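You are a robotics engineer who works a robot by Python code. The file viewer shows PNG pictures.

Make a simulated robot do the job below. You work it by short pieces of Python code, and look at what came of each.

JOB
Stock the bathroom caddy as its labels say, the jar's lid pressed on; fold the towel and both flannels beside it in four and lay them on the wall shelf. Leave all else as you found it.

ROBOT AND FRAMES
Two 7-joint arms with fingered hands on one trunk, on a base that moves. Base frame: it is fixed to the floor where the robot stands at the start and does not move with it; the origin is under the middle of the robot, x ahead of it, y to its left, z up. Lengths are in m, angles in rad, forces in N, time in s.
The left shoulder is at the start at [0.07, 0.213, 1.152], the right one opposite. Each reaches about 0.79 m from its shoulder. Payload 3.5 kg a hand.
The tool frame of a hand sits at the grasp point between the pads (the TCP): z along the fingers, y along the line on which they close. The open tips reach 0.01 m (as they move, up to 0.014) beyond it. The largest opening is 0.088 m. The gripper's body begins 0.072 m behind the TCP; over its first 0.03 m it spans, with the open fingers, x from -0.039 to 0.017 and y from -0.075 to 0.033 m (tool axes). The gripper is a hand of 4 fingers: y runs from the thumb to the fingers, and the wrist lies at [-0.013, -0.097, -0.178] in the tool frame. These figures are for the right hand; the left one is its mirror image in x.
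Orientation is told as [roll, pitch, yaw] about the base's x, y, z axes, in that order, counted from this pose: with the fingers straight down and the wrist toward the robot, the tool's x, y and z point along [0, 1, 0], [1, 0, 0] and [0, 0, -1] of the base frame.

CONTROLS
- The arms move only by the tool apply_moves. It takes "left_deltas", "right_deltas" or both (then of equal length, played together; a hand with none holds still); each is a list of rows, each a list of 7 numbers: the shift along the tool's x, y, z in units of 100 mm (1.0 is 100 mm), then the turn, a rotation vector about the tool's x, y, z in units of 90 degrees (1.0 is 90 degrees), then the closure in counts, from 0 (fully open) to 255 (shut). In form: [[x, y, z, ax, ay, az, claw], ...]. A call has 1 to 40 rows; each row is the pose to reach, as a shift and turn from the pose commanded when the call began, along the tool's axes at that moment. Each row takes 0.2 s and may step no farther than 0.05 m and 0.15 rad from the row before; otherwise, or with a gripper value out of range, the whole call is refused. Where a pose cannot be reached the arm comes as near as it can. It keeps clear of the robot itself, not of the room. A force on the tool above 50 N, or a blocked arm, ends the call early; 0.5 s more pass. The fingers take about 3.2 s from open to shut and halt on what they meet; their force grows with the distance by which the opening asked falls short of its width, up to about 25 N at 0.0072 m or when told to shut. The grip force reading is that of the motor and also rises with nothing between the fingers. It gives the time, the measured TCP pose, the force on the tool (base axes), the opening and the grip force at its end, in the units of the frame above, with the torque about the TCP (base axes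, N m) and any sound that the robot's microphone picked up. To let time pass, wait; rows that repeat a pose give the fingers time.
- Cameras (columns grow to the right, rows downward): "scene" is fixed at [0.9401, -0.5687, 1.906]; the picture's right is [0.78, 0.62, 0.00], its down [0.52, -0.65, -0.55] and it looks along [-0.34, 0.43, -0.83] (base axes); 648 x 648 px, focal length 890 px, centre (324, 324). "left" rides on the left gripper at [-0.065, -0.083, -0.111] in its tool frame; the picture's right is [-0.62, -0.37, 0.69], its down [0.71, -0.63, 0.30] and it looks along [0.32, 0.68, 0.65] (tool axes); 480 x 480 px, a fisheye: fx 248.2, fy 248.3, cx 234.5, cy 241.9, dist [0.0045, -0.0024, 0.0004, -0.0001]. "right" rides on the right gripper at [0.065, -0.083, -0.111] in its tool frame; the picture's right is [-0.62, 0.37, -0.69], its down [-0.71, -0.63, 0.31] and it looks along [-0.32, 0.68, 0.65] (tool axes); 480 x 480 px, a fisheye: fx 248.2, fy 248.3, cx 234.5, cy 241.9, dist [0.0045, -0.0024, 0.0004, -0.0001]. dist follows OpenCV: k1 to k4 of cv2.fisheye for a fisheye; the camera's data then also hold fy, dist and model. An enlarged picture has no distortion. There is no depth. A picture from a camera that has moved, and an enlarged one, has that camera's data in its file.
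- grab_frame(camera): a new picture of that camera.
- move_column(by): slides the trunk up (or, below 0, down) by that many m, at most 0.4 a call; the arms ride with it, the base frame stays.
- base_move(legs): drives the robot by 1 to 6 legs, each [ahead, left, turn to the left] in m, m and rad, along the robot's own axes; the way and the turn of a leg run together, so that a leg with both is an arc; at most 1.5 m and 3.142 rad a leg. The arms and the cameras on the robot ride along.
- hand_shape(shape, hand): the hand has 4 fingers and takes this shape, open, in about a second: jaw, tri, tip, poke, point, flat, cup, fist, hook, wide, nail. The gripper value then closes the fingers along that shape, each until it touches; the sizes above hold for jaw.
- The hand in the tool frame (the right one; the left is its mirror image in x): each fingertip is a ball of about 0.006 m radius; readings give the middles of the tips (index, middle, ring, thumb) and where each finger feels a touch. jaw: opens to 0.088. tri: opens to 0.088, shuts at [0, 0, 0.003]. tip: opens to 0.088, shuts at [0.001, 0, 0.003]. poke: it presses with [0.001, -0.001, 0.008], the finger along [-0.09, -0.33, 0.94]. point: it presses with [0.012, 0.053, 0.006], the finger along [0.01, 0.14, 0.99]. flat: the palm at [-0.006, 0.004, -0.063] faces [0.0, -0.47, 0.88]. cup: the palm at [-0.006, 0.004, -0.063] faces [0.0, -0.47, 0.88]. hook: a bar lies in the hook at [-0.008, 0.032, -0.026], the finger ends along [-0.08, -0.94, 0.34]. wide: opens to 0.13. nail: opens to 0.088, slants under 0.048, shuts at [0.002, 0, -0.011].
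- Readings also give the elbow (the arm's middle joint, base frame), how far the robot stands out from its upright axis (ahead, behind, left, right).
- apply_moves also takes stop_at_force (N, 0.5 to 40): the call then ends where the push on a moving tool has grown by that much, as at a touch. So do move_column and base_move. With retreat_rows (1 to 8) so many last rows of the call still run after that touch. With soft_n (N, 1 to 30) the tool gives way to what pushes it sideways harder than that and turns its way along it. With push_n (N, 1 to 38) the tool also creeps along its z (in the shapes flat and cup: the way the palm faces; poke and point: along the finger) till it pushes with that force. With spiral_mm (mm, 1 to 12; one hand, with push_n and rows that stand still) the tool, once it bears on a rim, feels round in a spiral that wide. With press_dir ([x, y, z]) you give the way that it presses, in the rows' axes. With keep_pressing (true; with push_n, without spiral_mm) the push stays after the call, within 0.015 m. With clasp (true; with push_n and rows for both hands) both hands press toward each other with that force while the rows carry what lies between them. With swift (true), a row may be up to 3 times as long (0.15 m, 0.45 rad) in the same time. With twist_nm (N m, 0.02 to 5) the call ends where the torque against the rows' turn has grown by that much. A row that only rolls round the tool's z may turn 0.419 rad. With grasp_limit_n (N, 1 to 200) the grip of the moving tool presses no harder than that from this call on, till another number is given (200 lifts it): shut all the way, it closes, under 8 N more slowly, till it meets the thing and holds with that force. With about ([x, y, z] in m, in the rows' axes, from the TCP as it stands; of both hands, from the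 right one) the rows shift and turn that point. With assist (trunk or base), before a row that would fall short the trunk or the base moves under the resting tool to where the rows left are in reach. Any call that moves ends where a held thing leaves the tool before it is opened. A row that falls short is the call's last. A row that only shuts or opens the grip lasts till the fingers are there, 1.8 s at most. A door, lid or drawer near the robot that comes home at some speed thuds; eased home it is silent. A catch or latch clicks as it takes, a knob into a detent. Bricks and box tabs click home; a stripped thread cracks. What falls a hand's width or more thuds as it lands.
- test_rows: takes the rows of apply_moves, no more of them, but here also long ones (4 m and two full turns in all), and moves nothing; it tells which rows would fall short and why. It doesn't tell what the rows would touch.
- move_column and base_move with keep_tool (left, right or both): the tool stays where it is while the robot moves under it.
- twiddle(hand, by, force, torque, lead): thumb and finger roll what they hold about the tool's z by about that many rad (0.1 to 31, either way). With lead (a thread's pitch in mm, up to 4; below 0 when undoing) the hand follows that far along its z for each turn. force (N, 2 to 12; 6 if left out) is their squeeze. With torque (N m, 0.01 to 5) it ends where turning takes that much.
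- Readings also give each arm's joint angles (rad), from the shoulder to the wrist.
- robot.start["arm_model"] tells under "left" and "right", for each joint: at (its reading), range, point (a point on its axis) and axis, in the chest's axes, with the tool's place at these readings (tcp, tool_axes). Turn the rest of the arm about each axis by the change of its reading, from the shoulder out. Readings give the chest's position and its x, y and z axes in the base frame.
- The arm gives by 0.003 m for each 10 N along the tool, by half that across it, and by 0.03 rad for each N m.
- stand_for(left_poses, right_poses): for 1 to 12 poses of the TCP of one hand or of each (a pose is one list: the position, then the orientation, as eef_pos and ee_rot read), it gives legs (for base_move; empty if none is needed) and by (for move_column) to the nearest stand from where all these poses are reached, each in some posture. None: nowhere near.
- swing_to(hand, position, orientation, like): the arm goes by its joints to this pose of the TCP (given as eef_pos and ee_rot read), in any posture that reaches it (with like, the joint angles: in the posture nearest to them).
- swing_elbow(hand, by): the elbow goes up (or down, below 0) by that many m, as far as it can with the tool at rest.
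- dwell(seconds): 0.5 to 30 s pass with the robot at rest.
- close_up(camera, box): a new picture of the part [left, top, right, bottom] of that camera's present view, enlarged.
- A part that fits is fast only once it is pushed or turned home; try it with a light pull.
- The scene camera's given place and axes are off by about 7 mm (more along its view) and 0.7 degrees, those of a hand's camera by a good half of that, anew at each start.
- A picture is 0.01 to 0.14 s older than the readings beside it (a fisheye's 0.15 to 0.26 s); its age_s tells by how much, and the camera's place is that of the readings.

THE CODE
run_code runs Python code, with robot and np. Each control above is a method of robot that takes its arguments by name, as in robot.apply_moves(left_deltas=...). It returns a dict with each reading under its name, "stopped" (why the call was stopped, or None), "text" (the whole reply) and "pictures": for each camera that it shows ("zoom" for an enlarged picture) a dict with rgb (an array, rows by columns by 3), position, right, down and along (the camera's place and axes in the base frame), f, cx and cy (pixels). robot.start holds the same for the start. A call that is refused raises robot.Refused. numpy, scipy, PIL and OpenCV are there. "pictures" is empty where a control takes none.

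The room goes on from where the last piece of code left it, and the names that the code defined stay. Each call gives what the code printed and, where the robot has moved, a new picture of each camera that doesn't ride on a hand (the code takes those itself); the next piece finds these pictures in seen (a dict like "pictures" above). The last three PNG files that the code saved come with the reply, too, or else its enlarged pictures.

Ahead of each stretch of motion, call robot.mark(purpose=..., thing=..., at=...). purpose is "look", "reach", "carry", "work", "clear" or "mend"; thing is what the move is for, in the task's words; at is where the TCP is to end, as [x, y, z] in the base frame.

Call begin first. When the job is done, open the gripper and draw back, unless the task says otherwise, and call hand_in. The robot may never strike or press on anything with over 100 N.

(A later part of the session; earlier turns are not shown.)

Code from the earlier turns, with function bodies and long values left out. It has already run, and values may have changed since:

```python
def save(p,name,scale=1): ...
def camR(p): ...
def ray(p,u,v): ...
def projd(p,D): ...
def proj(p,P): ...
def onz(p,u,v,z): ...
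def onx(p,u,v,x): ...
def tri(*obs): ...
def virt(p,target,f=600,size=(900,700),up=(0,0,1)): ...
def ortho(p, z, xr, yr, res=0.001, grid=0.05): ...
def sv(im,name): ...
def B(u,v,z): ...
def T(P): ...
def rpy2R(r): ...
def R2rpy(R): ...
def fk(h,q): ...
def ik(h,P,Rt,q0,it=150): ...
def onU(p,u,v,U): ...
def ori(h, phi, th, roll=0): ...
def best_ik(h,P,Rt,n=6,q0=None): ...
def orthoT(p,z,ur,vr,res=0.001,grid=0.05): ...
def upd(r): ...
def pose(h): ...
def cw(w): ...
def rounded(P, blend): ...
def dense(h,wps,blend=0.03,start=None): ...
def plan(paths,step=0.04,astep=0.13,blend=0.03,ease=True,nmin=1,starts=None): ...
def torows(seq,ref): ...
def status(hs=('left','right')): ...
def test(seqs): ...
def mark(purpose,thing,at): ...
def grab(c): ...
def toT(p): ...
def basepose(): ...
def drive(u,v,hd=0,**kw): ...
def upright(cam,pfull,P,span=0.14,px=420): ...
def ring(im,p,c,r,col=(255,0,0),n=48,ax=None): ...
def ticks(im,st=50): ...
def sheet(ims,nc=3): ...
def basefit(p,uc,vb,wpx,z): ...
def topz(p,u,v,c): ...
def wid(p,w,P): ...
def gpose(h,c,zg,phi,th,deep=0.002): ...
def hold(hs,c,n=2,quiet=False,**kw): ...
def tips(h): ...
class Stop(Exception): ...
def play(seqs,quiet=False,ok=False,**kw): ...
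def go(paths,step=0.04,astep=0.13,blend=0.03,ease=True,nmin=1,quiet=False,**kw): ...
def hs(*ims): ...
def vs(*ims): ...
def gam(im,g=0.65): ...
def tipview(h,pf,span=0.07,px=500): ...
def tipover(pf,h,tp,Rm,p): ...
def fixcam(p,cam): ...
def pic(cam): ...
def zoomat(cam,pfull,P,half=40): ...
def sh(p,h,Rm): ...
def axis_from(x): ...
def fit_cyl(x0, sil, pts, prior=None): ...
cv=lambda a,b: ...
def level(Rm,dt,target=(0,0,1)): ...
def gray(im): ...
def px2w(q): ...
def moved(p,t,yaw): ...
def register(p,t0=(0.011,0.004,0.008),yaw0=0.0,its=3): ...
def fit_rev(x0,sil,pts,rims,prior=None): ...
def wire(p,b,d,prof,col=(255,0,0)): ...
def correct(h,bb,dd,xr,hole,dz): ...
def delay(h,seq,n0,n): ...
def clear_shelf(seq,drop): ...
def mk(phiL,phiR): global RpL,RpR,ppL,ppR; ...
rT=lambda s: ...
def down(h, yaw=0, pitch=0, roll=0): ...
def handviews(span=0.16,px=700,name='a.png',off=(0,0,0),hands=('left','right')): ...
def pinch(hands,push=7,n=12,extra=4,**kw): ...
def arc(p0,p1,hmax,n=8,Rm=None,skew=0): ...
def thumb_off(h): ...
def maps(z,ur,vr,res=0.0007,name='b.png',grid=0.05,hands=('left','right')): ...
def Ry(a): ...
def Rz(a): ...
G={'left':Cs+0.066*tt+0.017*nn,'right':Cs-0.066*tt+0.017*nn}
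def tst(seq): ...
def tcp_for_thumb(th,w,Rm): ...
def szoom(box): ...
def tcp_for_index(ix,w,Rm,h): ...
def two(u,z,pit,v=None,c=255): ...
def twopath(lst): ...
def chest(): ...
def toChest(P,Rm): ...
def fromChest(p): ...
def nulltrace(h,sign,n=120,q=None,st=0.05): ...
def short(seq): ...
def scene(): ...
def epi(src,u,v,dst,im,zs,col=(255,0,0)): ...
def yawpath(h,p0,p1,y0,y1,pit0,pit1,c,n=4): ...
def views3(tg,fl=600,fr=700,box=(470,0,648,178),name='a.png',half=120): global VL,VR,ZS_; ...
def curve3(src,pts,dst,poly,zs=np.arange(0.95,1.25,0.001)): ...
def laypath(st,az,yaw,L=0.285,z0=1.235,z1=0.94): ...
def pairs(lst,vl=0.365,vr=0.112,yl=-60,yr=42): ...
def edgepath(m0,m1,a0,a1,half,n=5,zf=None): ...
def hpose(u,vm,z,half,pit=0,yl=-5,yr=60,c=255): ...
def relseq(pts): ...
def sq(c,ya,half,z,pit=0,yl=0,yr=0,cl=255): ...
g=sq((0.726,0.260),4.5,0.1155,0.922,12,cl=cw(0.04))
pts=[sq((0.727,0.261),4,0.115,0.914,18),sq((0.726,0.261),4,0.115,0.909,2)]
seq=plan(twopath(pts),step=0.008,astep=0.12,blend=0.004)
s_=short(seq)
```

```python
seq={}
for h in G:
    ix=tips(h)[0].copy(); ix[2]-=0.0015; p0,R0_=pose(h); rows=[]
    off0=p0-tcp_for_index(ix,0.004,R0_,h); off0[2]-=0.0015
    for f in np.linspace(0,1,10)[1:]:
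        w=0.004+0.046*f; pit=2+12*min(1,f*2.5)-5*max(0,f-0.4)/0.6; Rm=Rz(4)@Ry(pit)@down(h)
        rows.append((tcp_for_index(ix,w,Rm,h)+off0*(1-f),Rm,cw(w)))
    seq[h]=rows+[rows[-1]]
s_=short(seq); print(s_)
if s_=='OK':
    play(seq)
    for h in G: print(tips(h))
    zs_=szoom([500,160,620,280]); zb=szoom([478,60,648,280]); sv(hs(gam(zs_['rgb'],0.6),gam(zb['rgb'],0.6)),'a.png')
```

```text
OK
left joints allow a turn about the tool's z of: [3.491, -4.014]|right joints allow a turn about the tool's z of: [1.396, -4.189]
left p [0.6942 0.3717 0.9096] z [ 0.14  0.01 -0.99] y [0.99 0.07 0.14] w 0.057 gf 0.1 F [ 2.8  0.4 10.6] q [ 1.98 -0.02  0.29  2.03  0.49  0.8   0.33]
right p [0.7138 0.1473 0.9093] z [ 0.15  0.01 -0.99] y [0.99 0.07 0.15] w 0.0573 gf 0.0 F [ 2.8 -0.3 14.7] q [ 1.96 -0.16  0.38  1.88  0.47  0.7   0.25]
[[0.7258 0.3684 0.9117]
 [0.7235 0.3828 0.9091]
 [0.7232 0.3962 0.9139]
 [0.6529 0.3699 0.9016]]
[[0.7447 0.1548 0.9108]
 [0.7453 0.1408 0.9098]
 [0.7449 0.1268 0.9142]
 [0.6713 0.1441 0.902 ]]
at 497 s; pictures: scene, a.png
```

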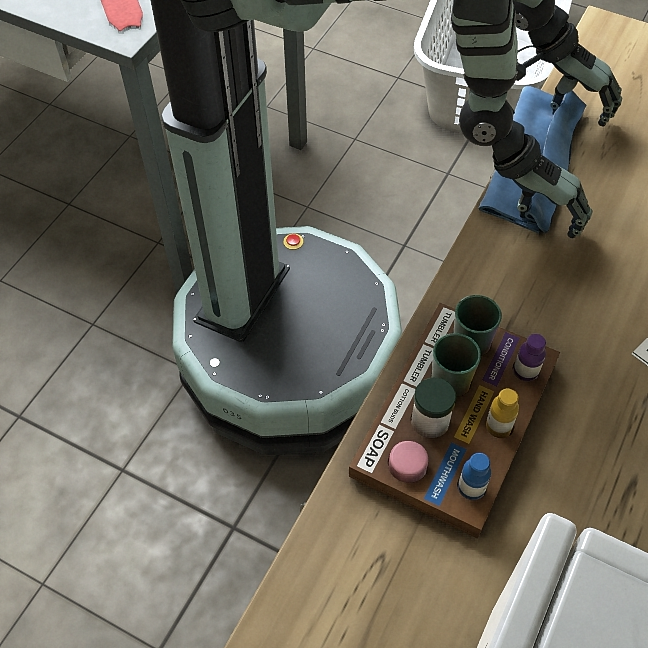

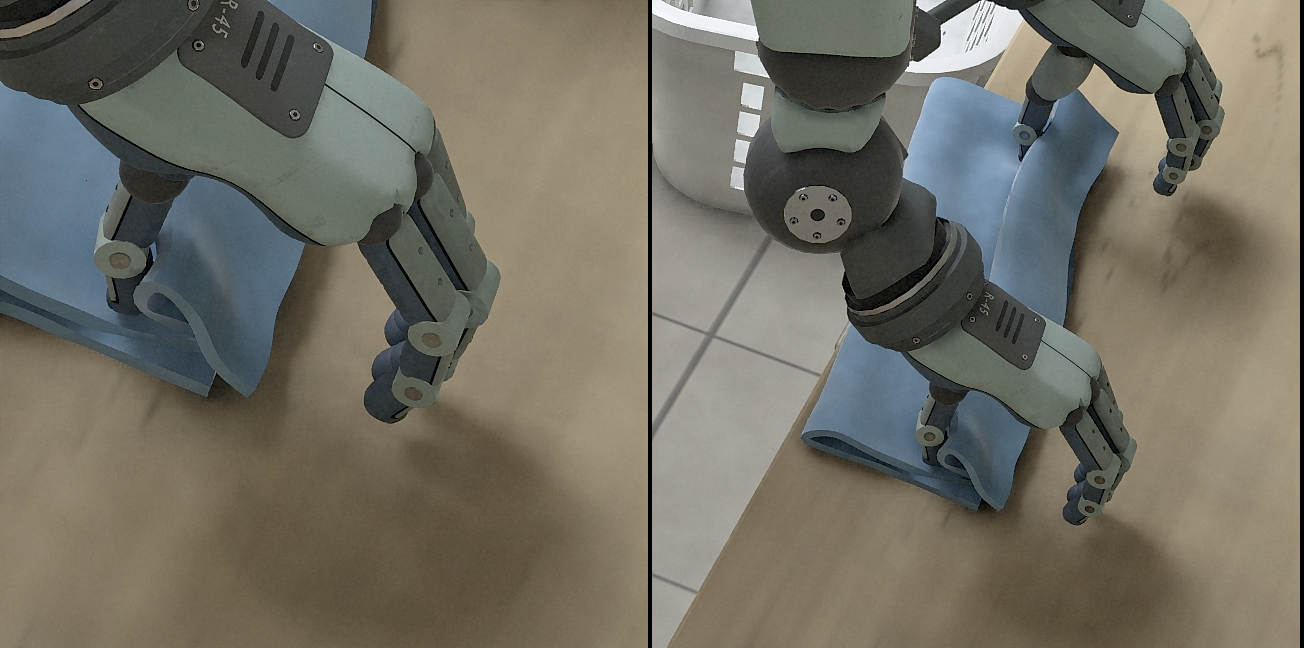

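```python
seq={}
for h in G:
    th=tips(h)[3].copy(); p0,R0_=pose(h); rows=[]; w0=0.055
    off0=p0-tcp_for_thumb(th,w0,R0_)
    for f in np.linspace(0,1,11)[1:]:
        w=w0+(0.006-w0)*f; pit=8.5-6*min(1,f*2); Rm=Rz(4)@Ry(pit)@down(h)
        t_=th+np.array([0.008*f+0.006*min(1,2*f),0,np.interp(f,[0,0.4,0.7,1],[0,0.002,0.007,0.009])])
        rows.append((tcp_for_thumb(t_,w,Rm)+off0*(1-f),Rm,cw(w)))
    seq[h]=rows+[(rows[-1][0],rows[-1][1],255)]*3; print(rows[-1][0])
s_=short(seq); print(s_)
mark('mend','blue flannel',seq['right'][-1][0])
if s_=='OK':
    play(seq)
    for h in G: print(tips(h))
    zs_=szoom([470,150,590,270]); zb=szoom([448,60,648,280]); sv(hs(gam(zs_['rgb'],0.6),gam(zb['rgb'],0.6)),'a.png')
```

```text
[0.6762 0.3705 0.9131]
[0.6946 0.1448 0.9134]
OK
left joints allow a turn about the tool's z of: [3.665, -3.84]|right joints allow a turn about the tool's z of: [1.571, -4.014]
left p [0.6756 0.3709 0.907 ] z [ 0.05  0.   -1.  ] y [1.   0.07 0.05] w 0.0013 gf 25.3 F [0.9 0.  2.3] q [ 2.01 -0.    0.29  2.07  0.46  0.72  0.3 ]
right p [0.6933 0.1453 0.907 ] z [ 0.05  0.01 -1.  ] y [1.   0.06 0.05] w 0.0 gf 25.5 F [ 0.  -0.3  2.5] q [ 1.99 -0.14  0.4   1.92  0.46  0.61  0.25]
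[[0.682  0.3645 0.9042]
 [0.681  0.3818 0.9037]
 [0.6742 0.395  0.907 ]
 [0.6679 0.3703 0.9053]]
[[0.6974 0.1507 0.9039]
 [0.6992 0.1341 0.9034]
 [0.6947 0.1223 0.9069]
 [0.6831 0.1447 0.9039]]
at 501 s; pictures: scene, a.png
```

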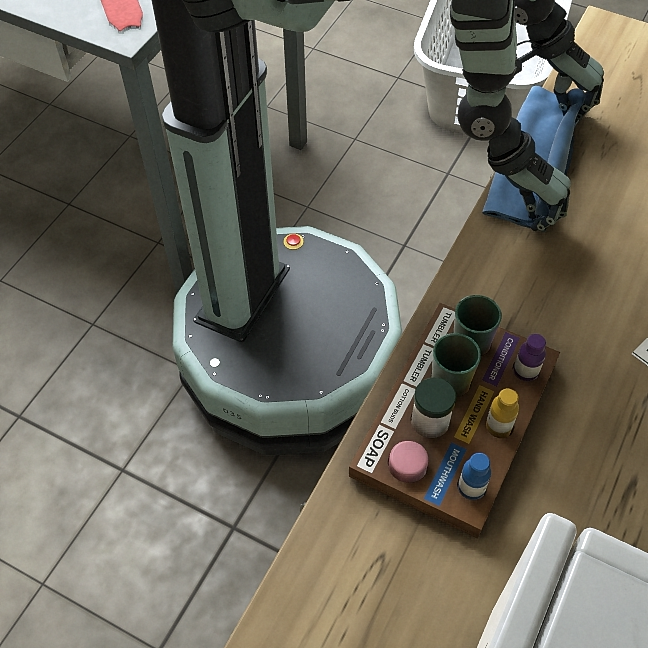

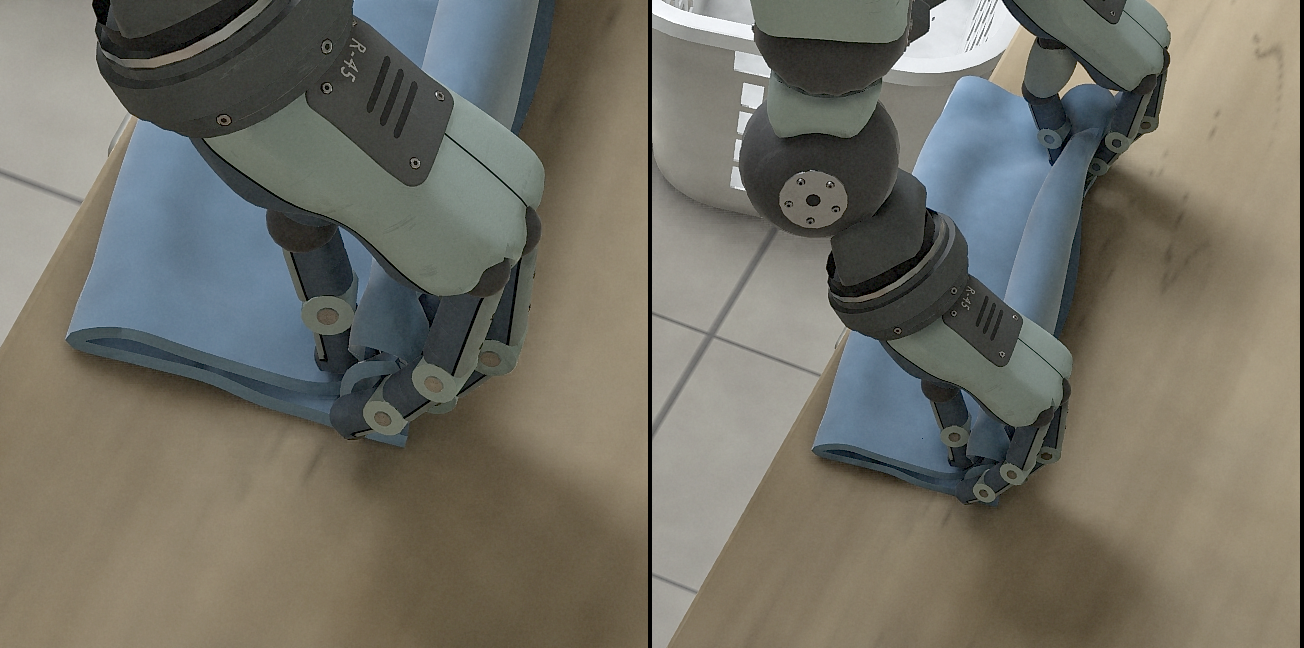

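```python
pL,pR=pose('left')[0],pose('right')[0]; c0=(pL+pR)/2; hf=np.linalg.norm((pL-pR)[:2])/2; print(c0,hf)
mark('mend','blue flannel',(0.69,0.145,0.96))
seq=plan(twopath([sq(c0,4.5,hf,0.93,3),sq(c0+[-0.003,0,0],4,hf,0.96,5)]),step=0.012); s_=short(seq); print(s_)
if s_=='OK':
    play(seq)
    zs_=szoom([470,130,590,250]); zb=szoom([448,40,648,260]); sv(hs(gam(zs_['rgb'],0.6),gam(zb['rgb'],0.6)),'a.png'); handviews(0.18,600,'b.png')
```

```text
[0.6845 0.2581 0.907 ] 0.1131054596383393
OK
left joints allow a turn about the tool's z of: [3.491, -3.84]|right joints allow a turn about the tool's z of: [1.92, -3.665]
left p [0.6743 0.3716 0.9598] z [ 0.09  0.01 -1.  ] y [0.99 0.07 0.09] w 0.0006 gf 24.8 F [ 1.2 -0.2 -0.1] q [2.18 0.   0.33 2.2  0.5  0.69 0.35]
right p [0.6891 0.1448 0.9587] z [ 0.08  0.   -1.  ] y [0.99 0.07 0.08] w 0.0 gf 25.3 F [-0.  -0.2  0.5] q [ 2.16 -0.13  0.45  2.06  0.49  0.58  0.28]
at 504 s; pictures: scene, a.png, b.png
```

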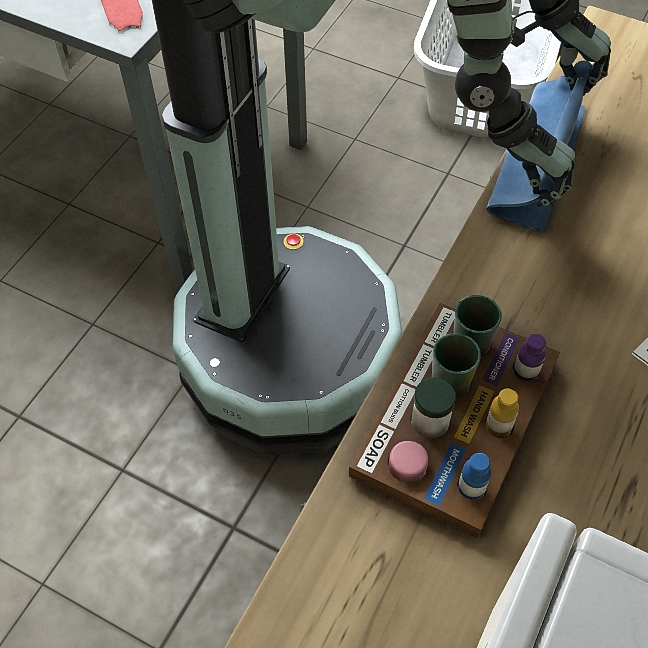

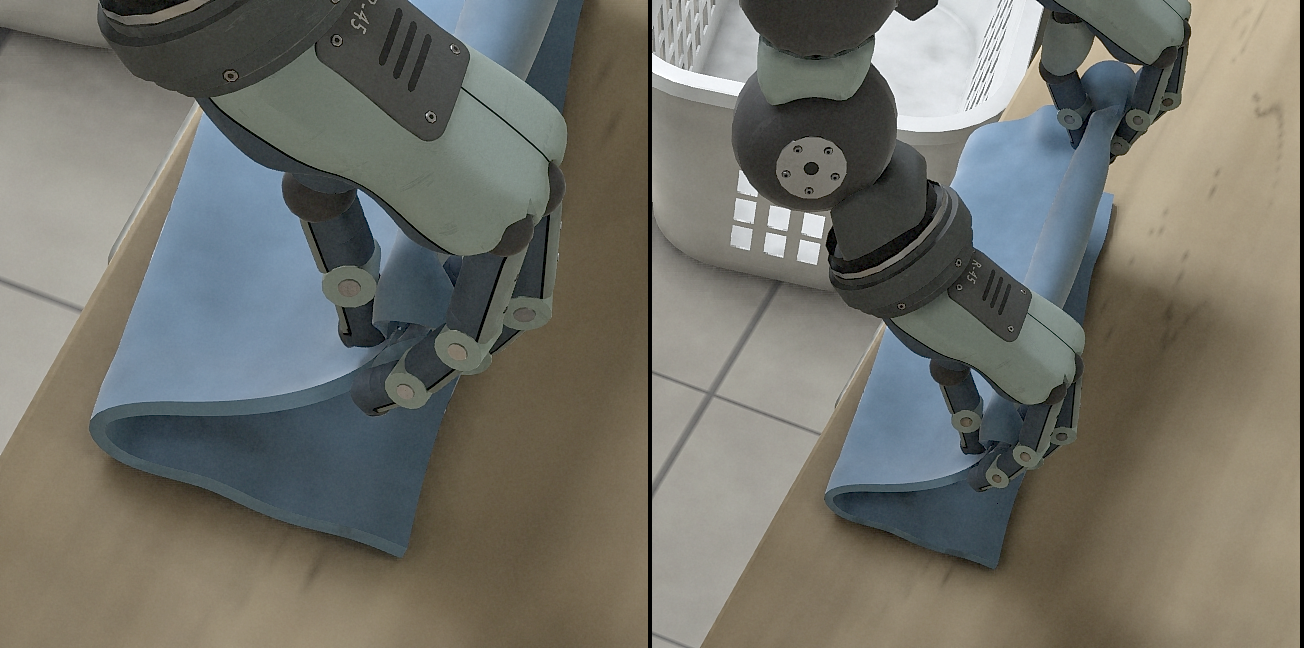

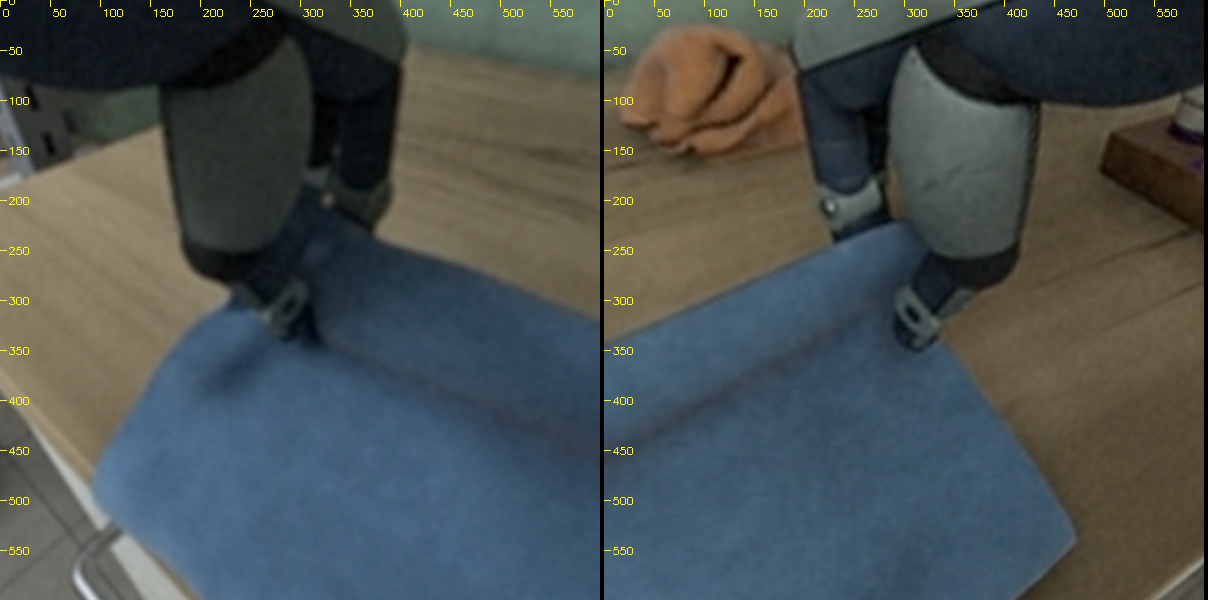

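```python
VM=0.255
for ub in (0.575,0.585,0.60,0.62):
    path=[sq((0.665,VM),2,hf,1.04,3),sq((0.64,VM),0,hf,1.105,0),sq((ub,VM),0,hf,1.105,0),sq((ub,VM),0,hf,1.05,0),sq((0.66,VM),0,hf,1.01,0),sq((0.75,VM),0,hf,0.965,0),sq((0.825,VM),0,hf,0.95,0)]
    seq=plan(twopath(path),step=0.022,blend=0.02); s_=short(seq); print(ub,s_,len(seq['left']))
    if s_=='OK': break
```

```text
0.575 left hand would fall short: row 10.. (row 10..: joint 4 at its end (1 is at the shoulder) /27 27
0.585 left hand would fall short: row 10.. (row 10..: joint 4 at its end (1 is at the shoulder) /26 26
0.6 left hand would fall short: row 10.. (row 10..: joint 4 at its end (1 is at the shoulder) /24 24
0.62 OK 23
at 504 s; pictures: scene
```

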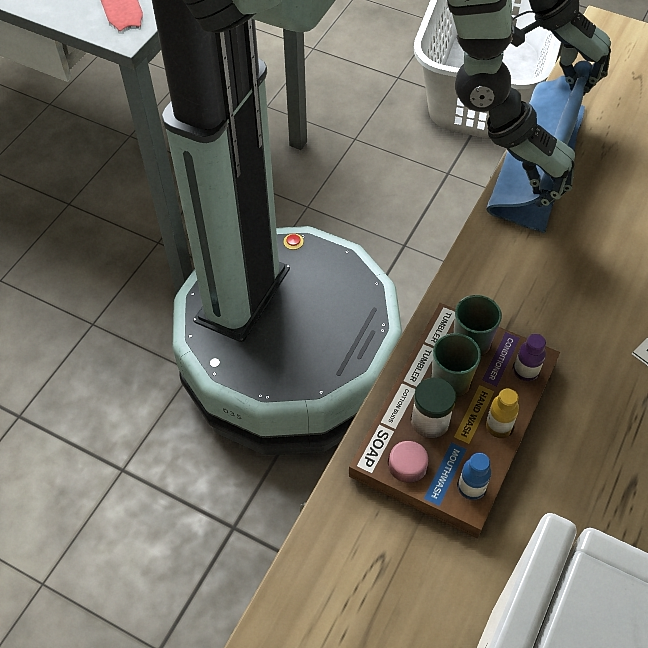

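```python
for ub,pb in ((0.565,-20),(0.565,-28),(0.575,-25),(0.585,-25)):
    p1=[sq((0.66,VM),2,hf,1.025,-3),sq((0.615,VM),0,hf,1.062,pb*0.6),sq((ub,VM),0,hf,1.052,pb)]
    p2=[sq((0.63,VM),0,hf,1.02,pb*0.6),sq((0.73,VM),0,hf,0.972,0),sq((0.80,VM),0,hf,0.952,5)]
    s1=plan(twopath(p1),step=0.02,blend=0.02); s2=plan(twopath(p2),step=0.02,blend=0.02,starts={h:s1[h][-1] for h in G})
    seq={h:s1[h]+s2[h] for h in G}; s_=short(seq); print(ub,pb,s_,len(seq['left']))
    if s_=='OK': break
mark('mend','blue flannel',p2[-1]['right'][0])
if s_=='OK':
    play(s1); zb=szoom([398,40,598,260]); sv(gam(zb['rgb'],0.6),'a.png')
```

```text
0.565 -20 OK 26
left joints allow a turn about the tool's z of: [3.665, -1.222]|right joints allow a turn about the tool's z of: [0.698, -3.665]
left p [0.5649 0.368  1.0519] z [-0.34 -0.   -0.94] y [ 0.94 -0.01 -0.34] w 0.0 gf 24.8 F [ 0.4 -1.1  0.4] q [ 2.66  0.18  0.41  2.43  0.41 -0.    0.18]
right p [0.5652 0.1425 1.0516] z [-0.33  0.   -0.94] y [ 0.94 -0.   -0.33] w 0.0 gf 24.4 F [0.6 0.1 1.1] q [ 2.58  0.04  0.66  2.33  0.5  -0.06  0.4 ]
at 506 s; pictures: scene, a.png
```

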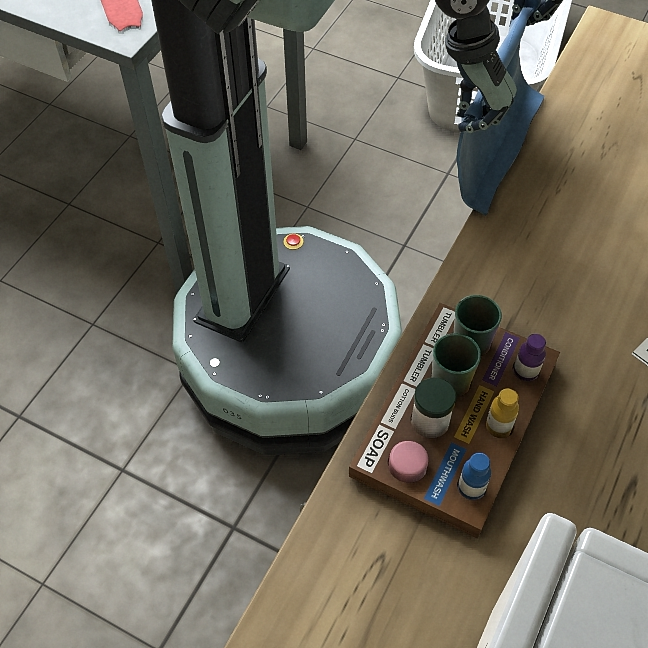

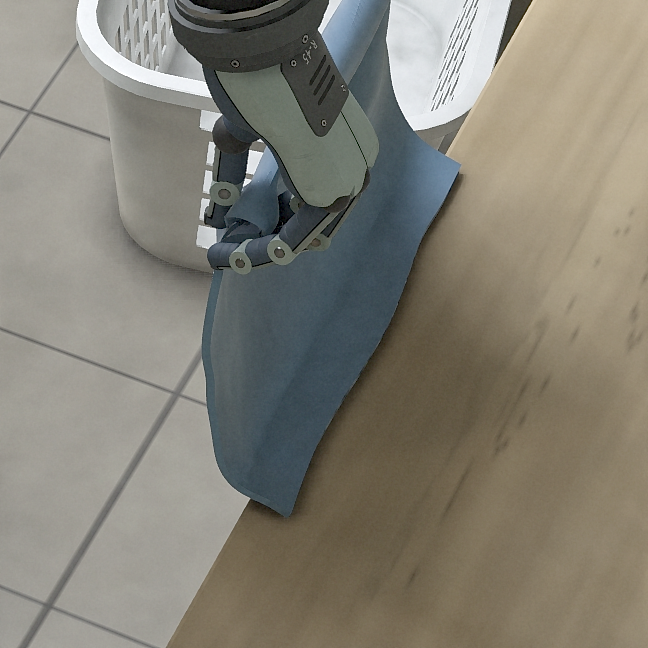

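```python
for pb in (-22,-28,-34):
    p1=[sq((0.558,VM),0,hf,1.085,pb),sq((0.558,VM),0,hf,1.06,pb)]
    s1=plan(twopath(p1),step=0.012,blend=0.004); s_=short(s1); print(pb,s_)
    if s_=='OK': break
if s_=='OK':
    play(s1); zb=szoom([398,40,598,260]); sv(gam(zb['rgb'],0.6),'a.png')
```

```text
-22 OK
left joints allow a turn about the tool's z of: [3.665, -1.222]|right joints allow a turn about the tool's z of: [0.873, -3.84]
left p [0.5579 0.3684 1.0602] z [-0.38  0.   -0.93] y [ 0.93  0.   -0.38] w 0.0 gf 25.3 F [ 0.6 -1.3  0.2] q [ 2.69  0.18  0.42  2.42  0.41 -0.08  0.19]
right p [0.5575 0.142  1.0602] z [-0.38  0.   -0.93] y [ 0.93 -0.   -0.38] w 0.0 gf 25.1 F [ 0.5 -0.1  1.2] q [ 2.61  0.06  0.66  2.33  0.49 -0.13  0.39]
at 509 s; pictures: scene, a.png
```

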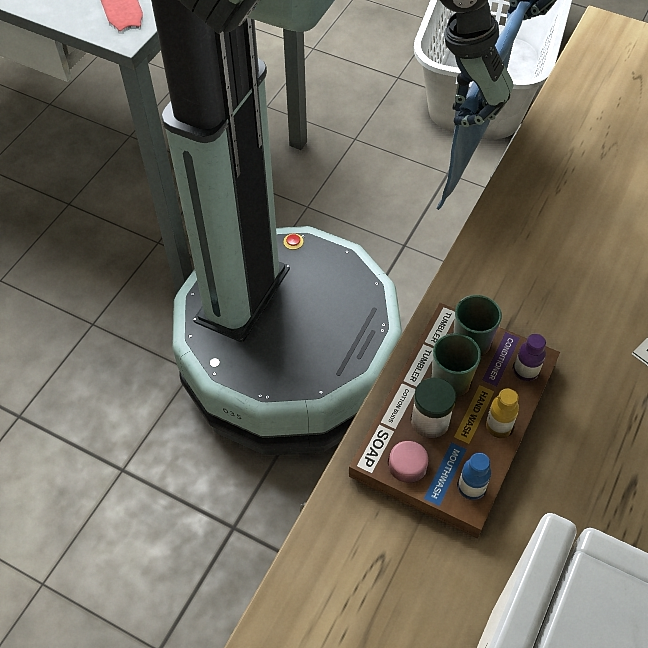

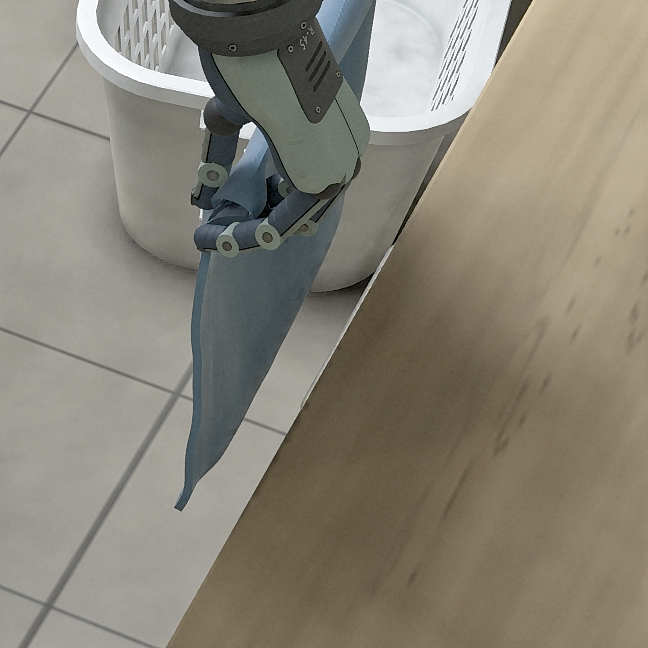

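```python
p2=[sq((0.575,VM),0,hf,1.035,-20),sq((0.64,VM),0,hf,1.005,-10),sq((0.73,VM),0,hf,0.968,0),sq((0.805,VM),0,hf,0.95,5)]
s2=plan(twopath(p2),step=0.02,blend=0.02); s_=short(s2); print(s_)
mark('mend','blue flannel',p2[-1]['right'][0])
if s_=='OK':
    play(s2)
    zb=szoom([468,70,648,290]); maps(0.894,(0.58,0.86),(0.05,0.45),0.0007,'b.png'); sv(hs(gam(zb['rgb'],0.6),gam(ortho(zb,0.894,(0.56,0.86),(0.05,0.45),0.0005,0.05),0.6)),'a.png')
```

```text
OK
left joints allow a turn about the tool's z of: [2.094, -1.396]|right joints allow a turn about the tool's z of: [1.047, -1.92]
left p [0.8063 0.3674 0.9505] z [ 0.09  0.   -1.  ] y [ 1.   -0.    0.09] w 0.0 gf 25.5 F [ 0.9 -0.1 -0.3] q [ 2.04  0.06  0.27  1.66  0.27  0.36 -0.03]
right p [0.8055 0.1415 0.949 ] z [ 0.08 -0.   -1.  ] y [ 1.   -0.    0.08] w 0.0 gf 24.7 F [ 0.2 -0.   0. ] q [ 2.   -0.12  0.36  1.56  0.4   0.29  0.11]
at 514 s; pictures: scene, b.png, a.png
```

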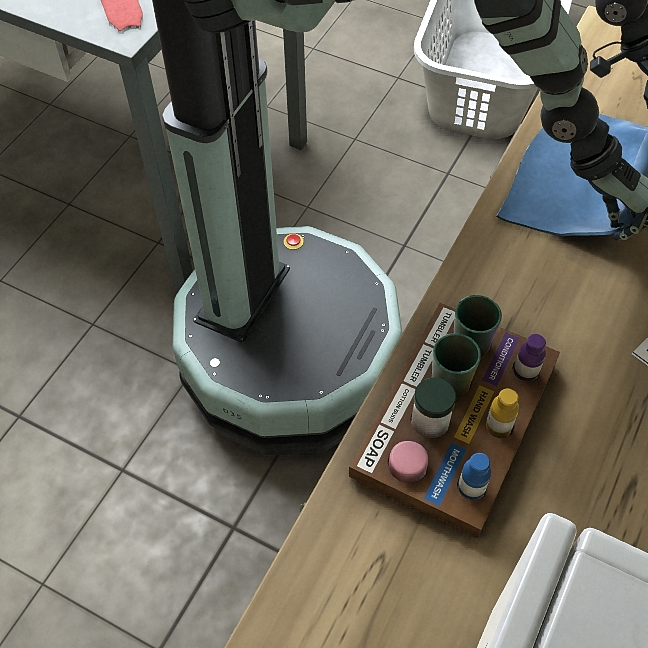

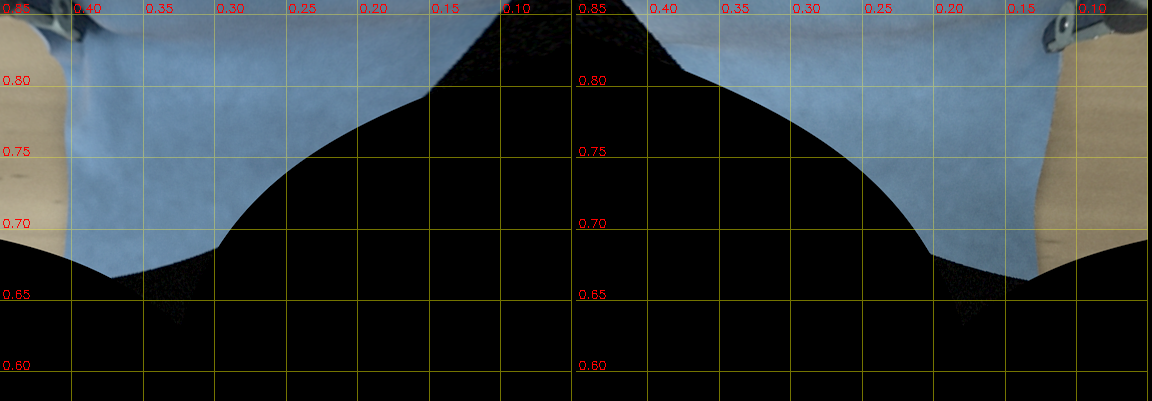

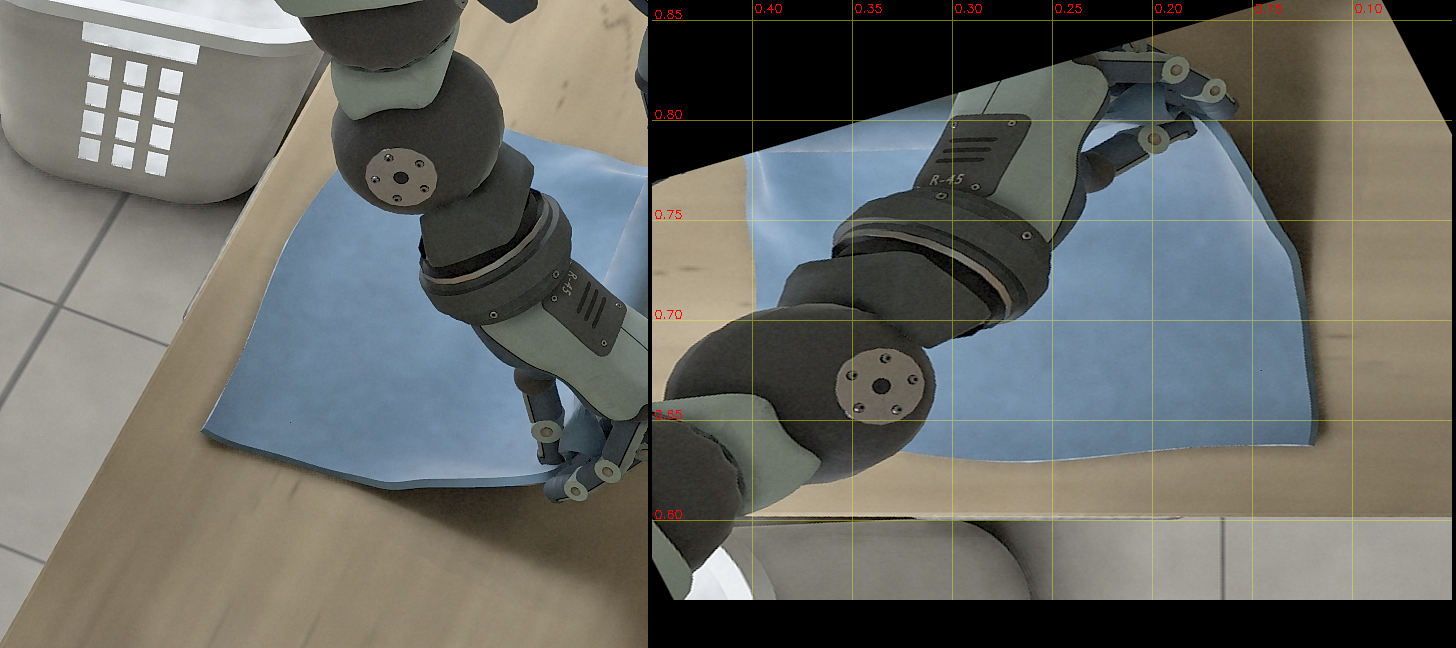

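```python
status()
```

```text
left p [0.8063 0.3674 0.9505] z [ 0.09  0.   -1.  ] y [ 1.   -0.    0.09] w 0.0 gf 25.5 F [ 0.9 -0.1 -0.3] q [ 2.04  0.06  0.27  1.66  0.27  0.36 -0.03]
right p [0.8055 0.1415 0.949 ] z [ 0.08 -0.   -1.  ] y [ 1.   -0.    0.08] w 0.0 gf 24.7 F [ 0.2 -0.   0. ] q [ 2.   -0.12  0.36  1.56  0.4   0.29  0.11]
at 514 s; pictures: none, as the robot has not moved
```

```python
sc=scene()
views3((0.76,0.26,0.90),fl=450,fr=450,box=(400,0,648,248),half=200)
sv(gam(sc['rgb'],0.7),'c.png')
```

```text
at 514 s; pictures: a.png, b.png, c.png
```

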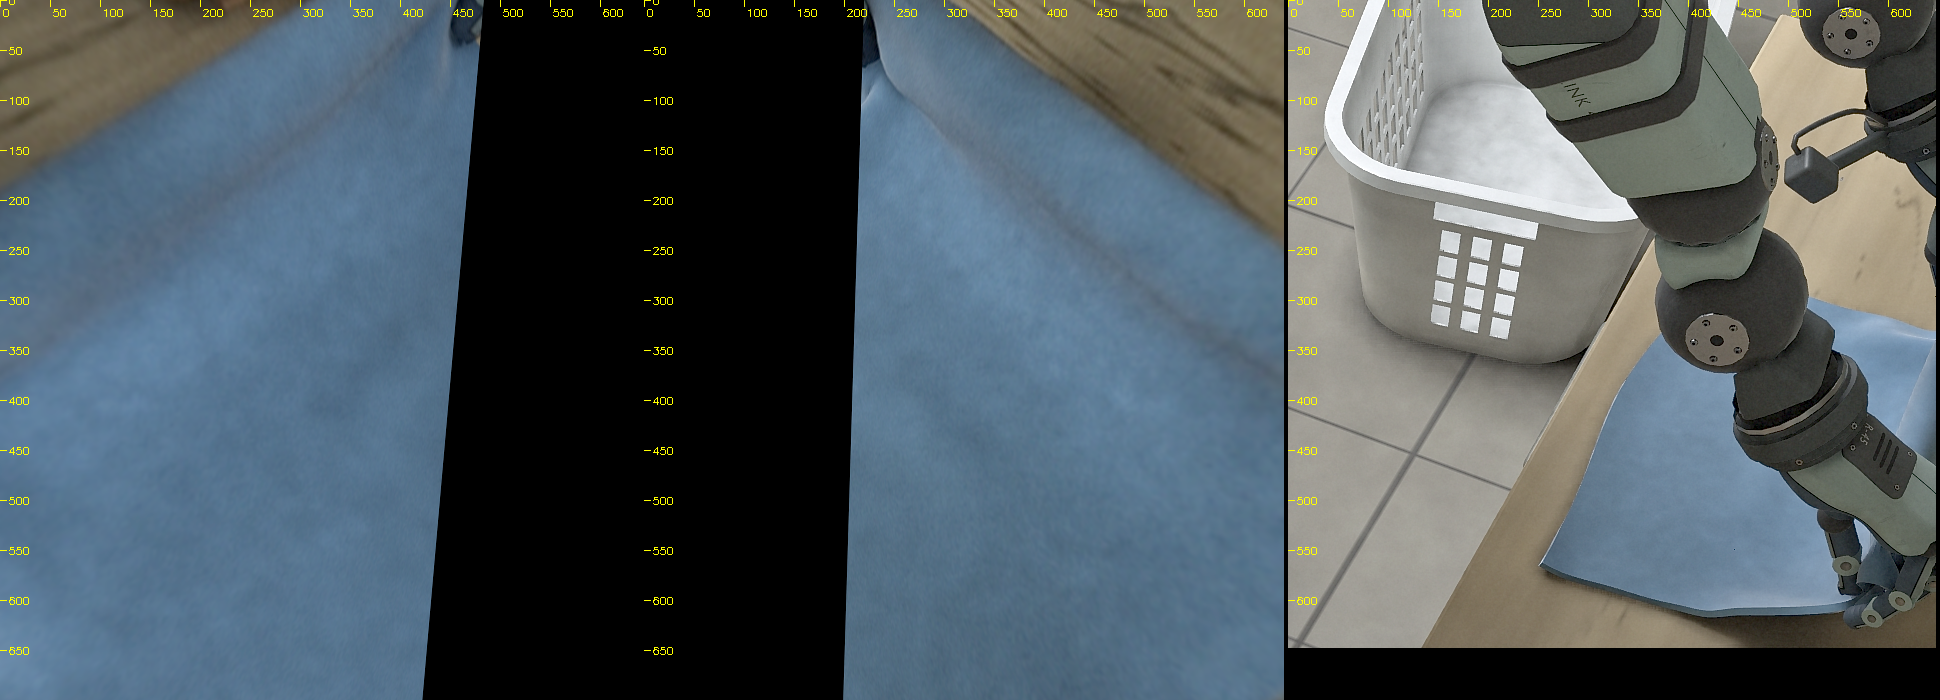

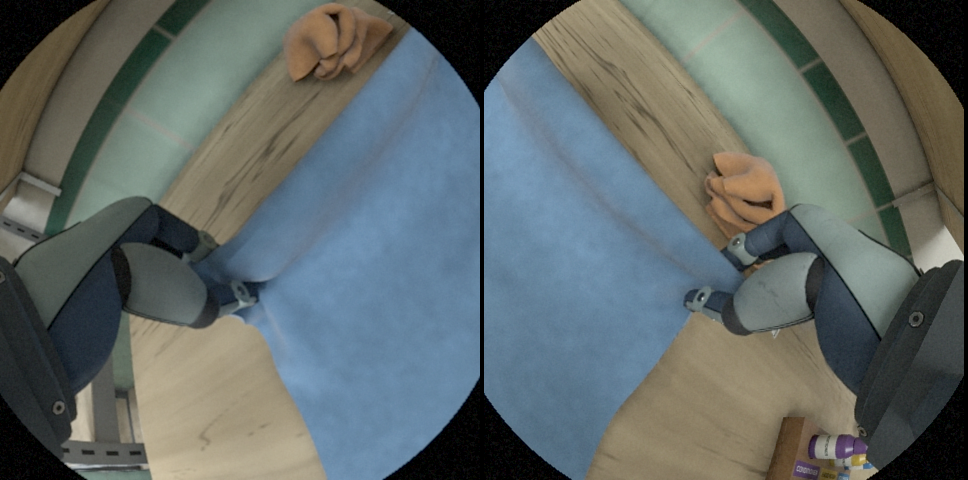

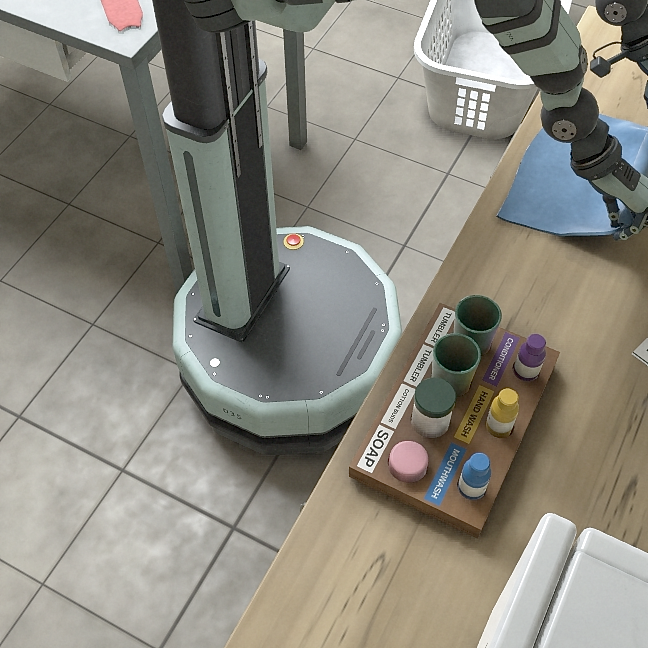

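```python
hf=(pose('left')[0][1]-pose('right')[0][1])/2; print(hf)
pts=[sq((0.775,0.257),0,hf,0.952,15),sq((0.740,0.259),0,hf,0.945,28),sq((0.715,0.261),0,hf,0.930,38),sq((0.706,0.261),0,hf,0.919,42)]
seq=plan(twopath(pts),step=0.015,astep=0.08,blend=0.01)
s=short(seq); print(s,len(seq['left']))
if s=='OK':
    mark('work','blue flannel',(0.706,0.261,0.919))
    play(seq)
    views3((0.70,0.26,0.90),fl=450,fr=450,box=(470,70,648,248),half=200)
```

```text
0.11294378578316948
OK 11
left joints allow a turn about the tool's z of: [0.698, -1.745]|right joints allow a turn about the tool's z of: [1.222, -0.524]
left p [0.7052 0.3741 0.9196] z [ 0.67 -0.   -0.75] y [ 0.75 -0.    0.67] w 0.0 gf 24.9 F [2.3 0.7 0.6] q [1.62 0.2  0.42 1.99 0.55 1.71 0.09]
right p [0.7065 0.1478 0.919 ] z [ 0.67 -0.   -0.74] y [0.74 0.   0.67] w 0.0 gf 25.1 F [-0.4 -0.1 -1.6] q [ 1.47  0.18  0.74  1.88  0.6   1.72 -0.16]
at 518 s; pictures: scene, a.png, b.png
```

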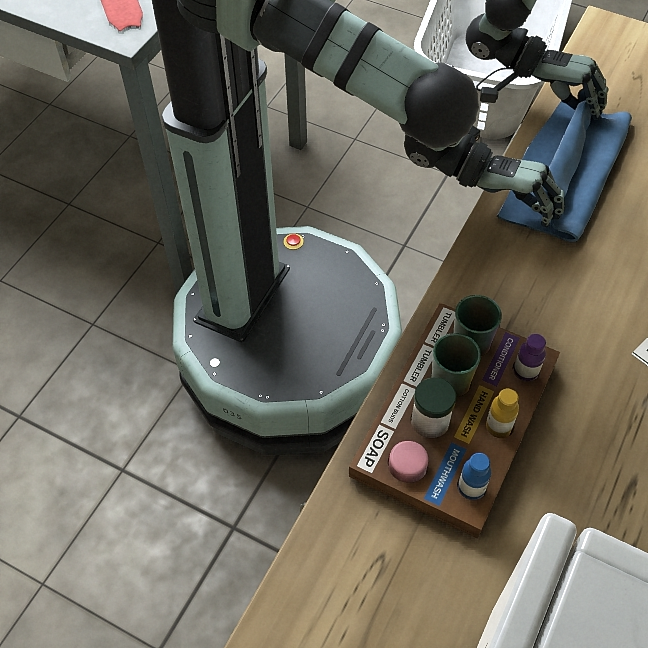

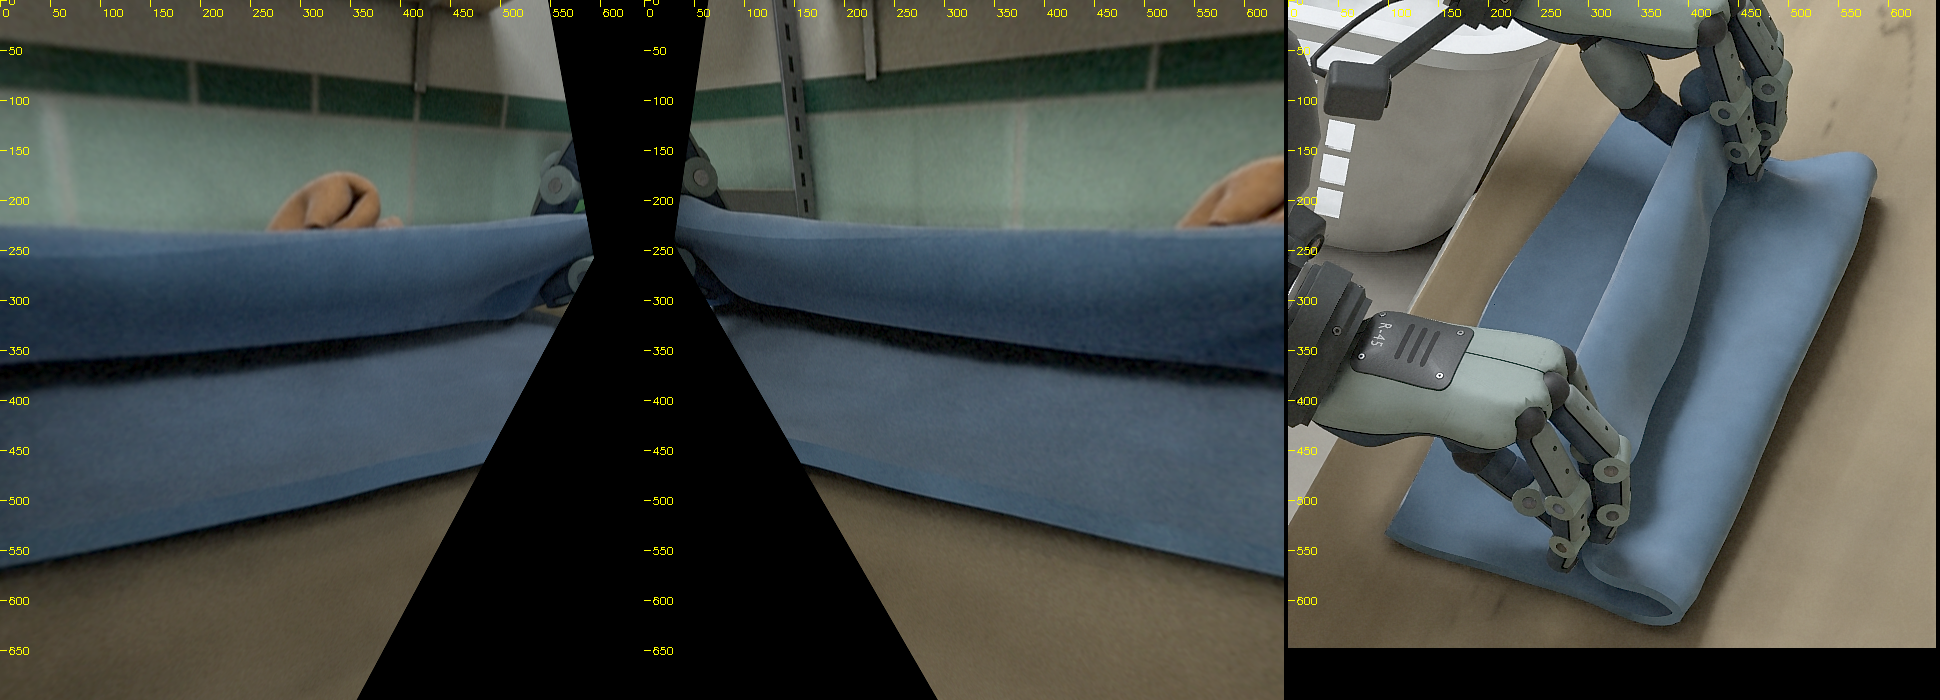

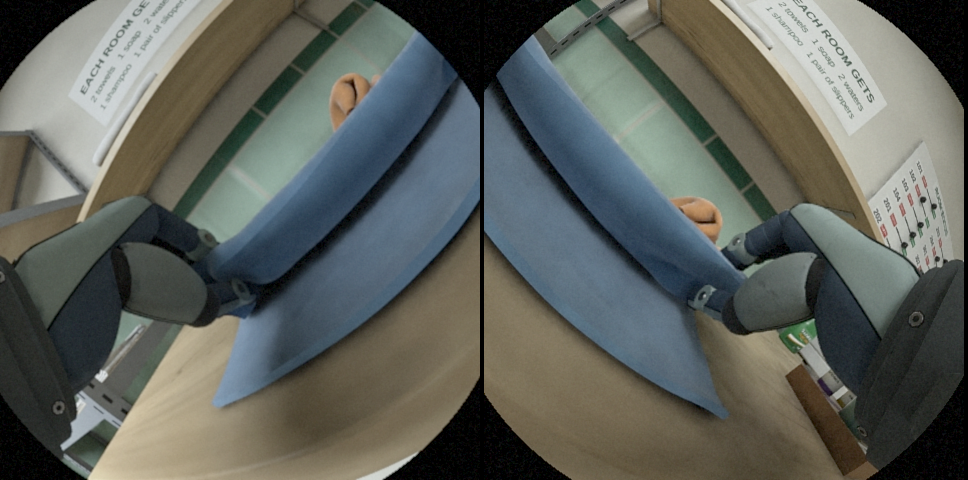

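```python
Zs=ZS_
print('near right',onz(Zs,1386-1288,537,0.892))
print('spine right bottom',onz(Zs,1665-1288,622,0.893), 'spine tip',onz(Zs,1687-1288,606,0.902))
print('spine left',onz(Zs,1878-1288,175,0.903), onz(Zs,1862-1288,155,0.91))
print('near left',onz(Zs,1620-1288,117,0.892))
pl=pic('left'); pr=pic('right')
print('L corner',onz(pl,213,405,0.892),'R corner',onz(pr,727-484,416,0.892))
z1=szoom((490,170,600,260)); z2=szoom((550,70,648,168))
sv(hs(ticks(gam(z1['rgb'],0.6)),ticks(gam(z2['rgb'],0.6))),'a.png')
```

```text
near right [0.639  0.1196 0.892 ]
spine right bottom [0.7536 0.1289 0.893 ] spine tip [0.7591 0.1327 0.902 ]
spine left [0.7551 0.4016 0.903 ] [0.7457 0.4022 0.91  ]
near left [0.6416 0.3968 0.892 ]
L corner [0.6545 0.4156 0.892 ] R corner [0.646  0.1134 0.892 ]
at 518 s; pictures: a.png
```

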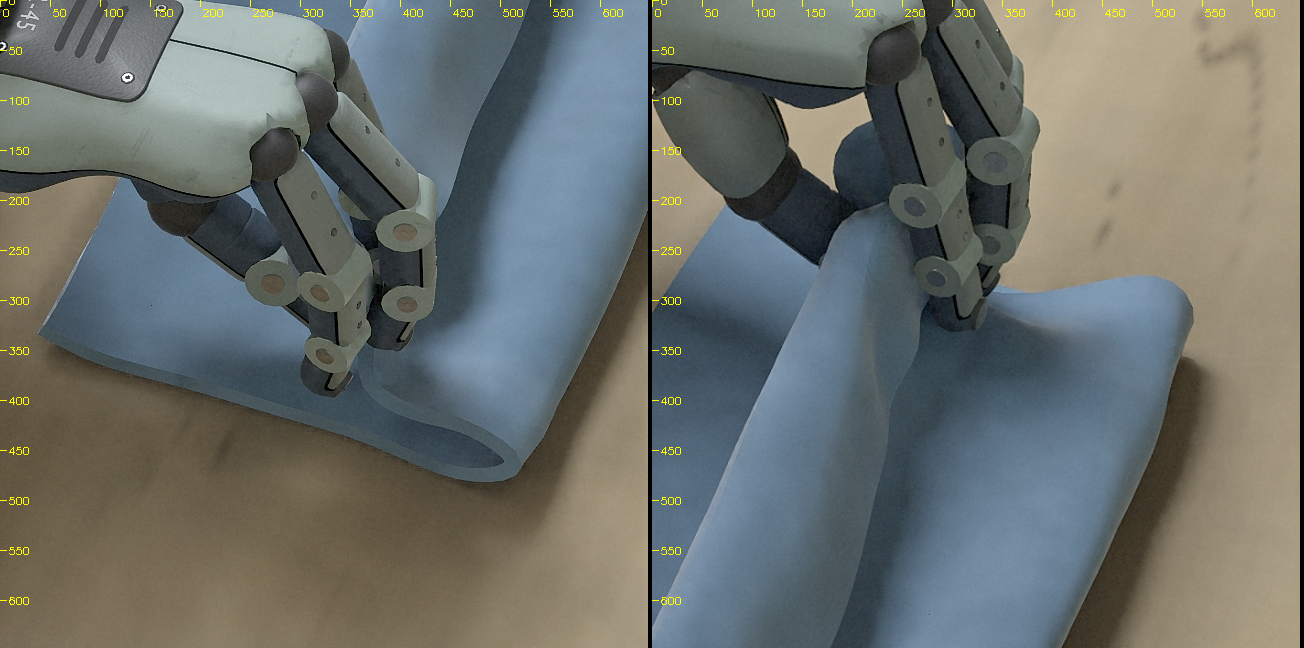

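```python
Rm={h:pose(h)[1] for h in G}
P1={'left':np.array([0.721,0.374,0.919]),'right':np.array([0.718,0.148,0.919])}
seq={}
for h in G:
    p0=pose(h)[0]; s=[(p0+(P1[h]-p0)*f+np.array([0,0,0.002*np.sin(np.pi*f)]),Rm[h],255) for f in (0.35,0.7,1.0)]
    th=P1[h]+Rm[h]@np.array([0,-0.0065,0.002])
    for w in np.linspace(0,0.05,10)[1:]:
        s.append((tcp_for_thumb(th+np.array([-0.2*w,0,-0.08*w]),w,Rm[h]),Rm[h],cw(w)))
    seq[h]=s
print(short(seq))
mark('work','blue flannel',seq['right'][-1][0])
play(seq)
print(tips('left'),tips('right'))
views3((0.70,0.26,0.90),fl=450,fr=450,box=(470,70,648,248),half=200)
```

```text
OK
left joints allow a turn about the tool's z of: [0.524, -2.094]|right joints allow a turn about the tool's z of: [1.396, -0.524]
left p [0.7294 0.3748 0.9312] z [ 0.67 -0.   -0.75] y [ 0.75 -0.    0.67] w 0.0445 gf 0.1 F [2.  1.3 0.7] q [1.69 0.17 0.39 1.96 0.55 1.62 0.13]
right p [0.7254 0.1477 0.9316] z [ 0.67 -0.   -0.74] y [0.74 0.   0.67] w 0.0448 gf 0.1 F [-0.4 -0.4 -1.7] q [ 1.52  0.18  0.74  1.87  0.6   1.65 -0.16]
[[0.7537 0.37   0.9481]
 [0.754  0.3837 0.9498]
 [0.7524 0.3981 0.9512]
 [0.7092 0.3756 0.9098]] [[0.7487 0.1526 0.9491]
 [0.749  0.1389 0.9489]
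 [0.7493 0.1251 0.9506]
 [0.7047 0.1477 0.9098]]
at 521 s; pictures: scene, a.png, b.png
```

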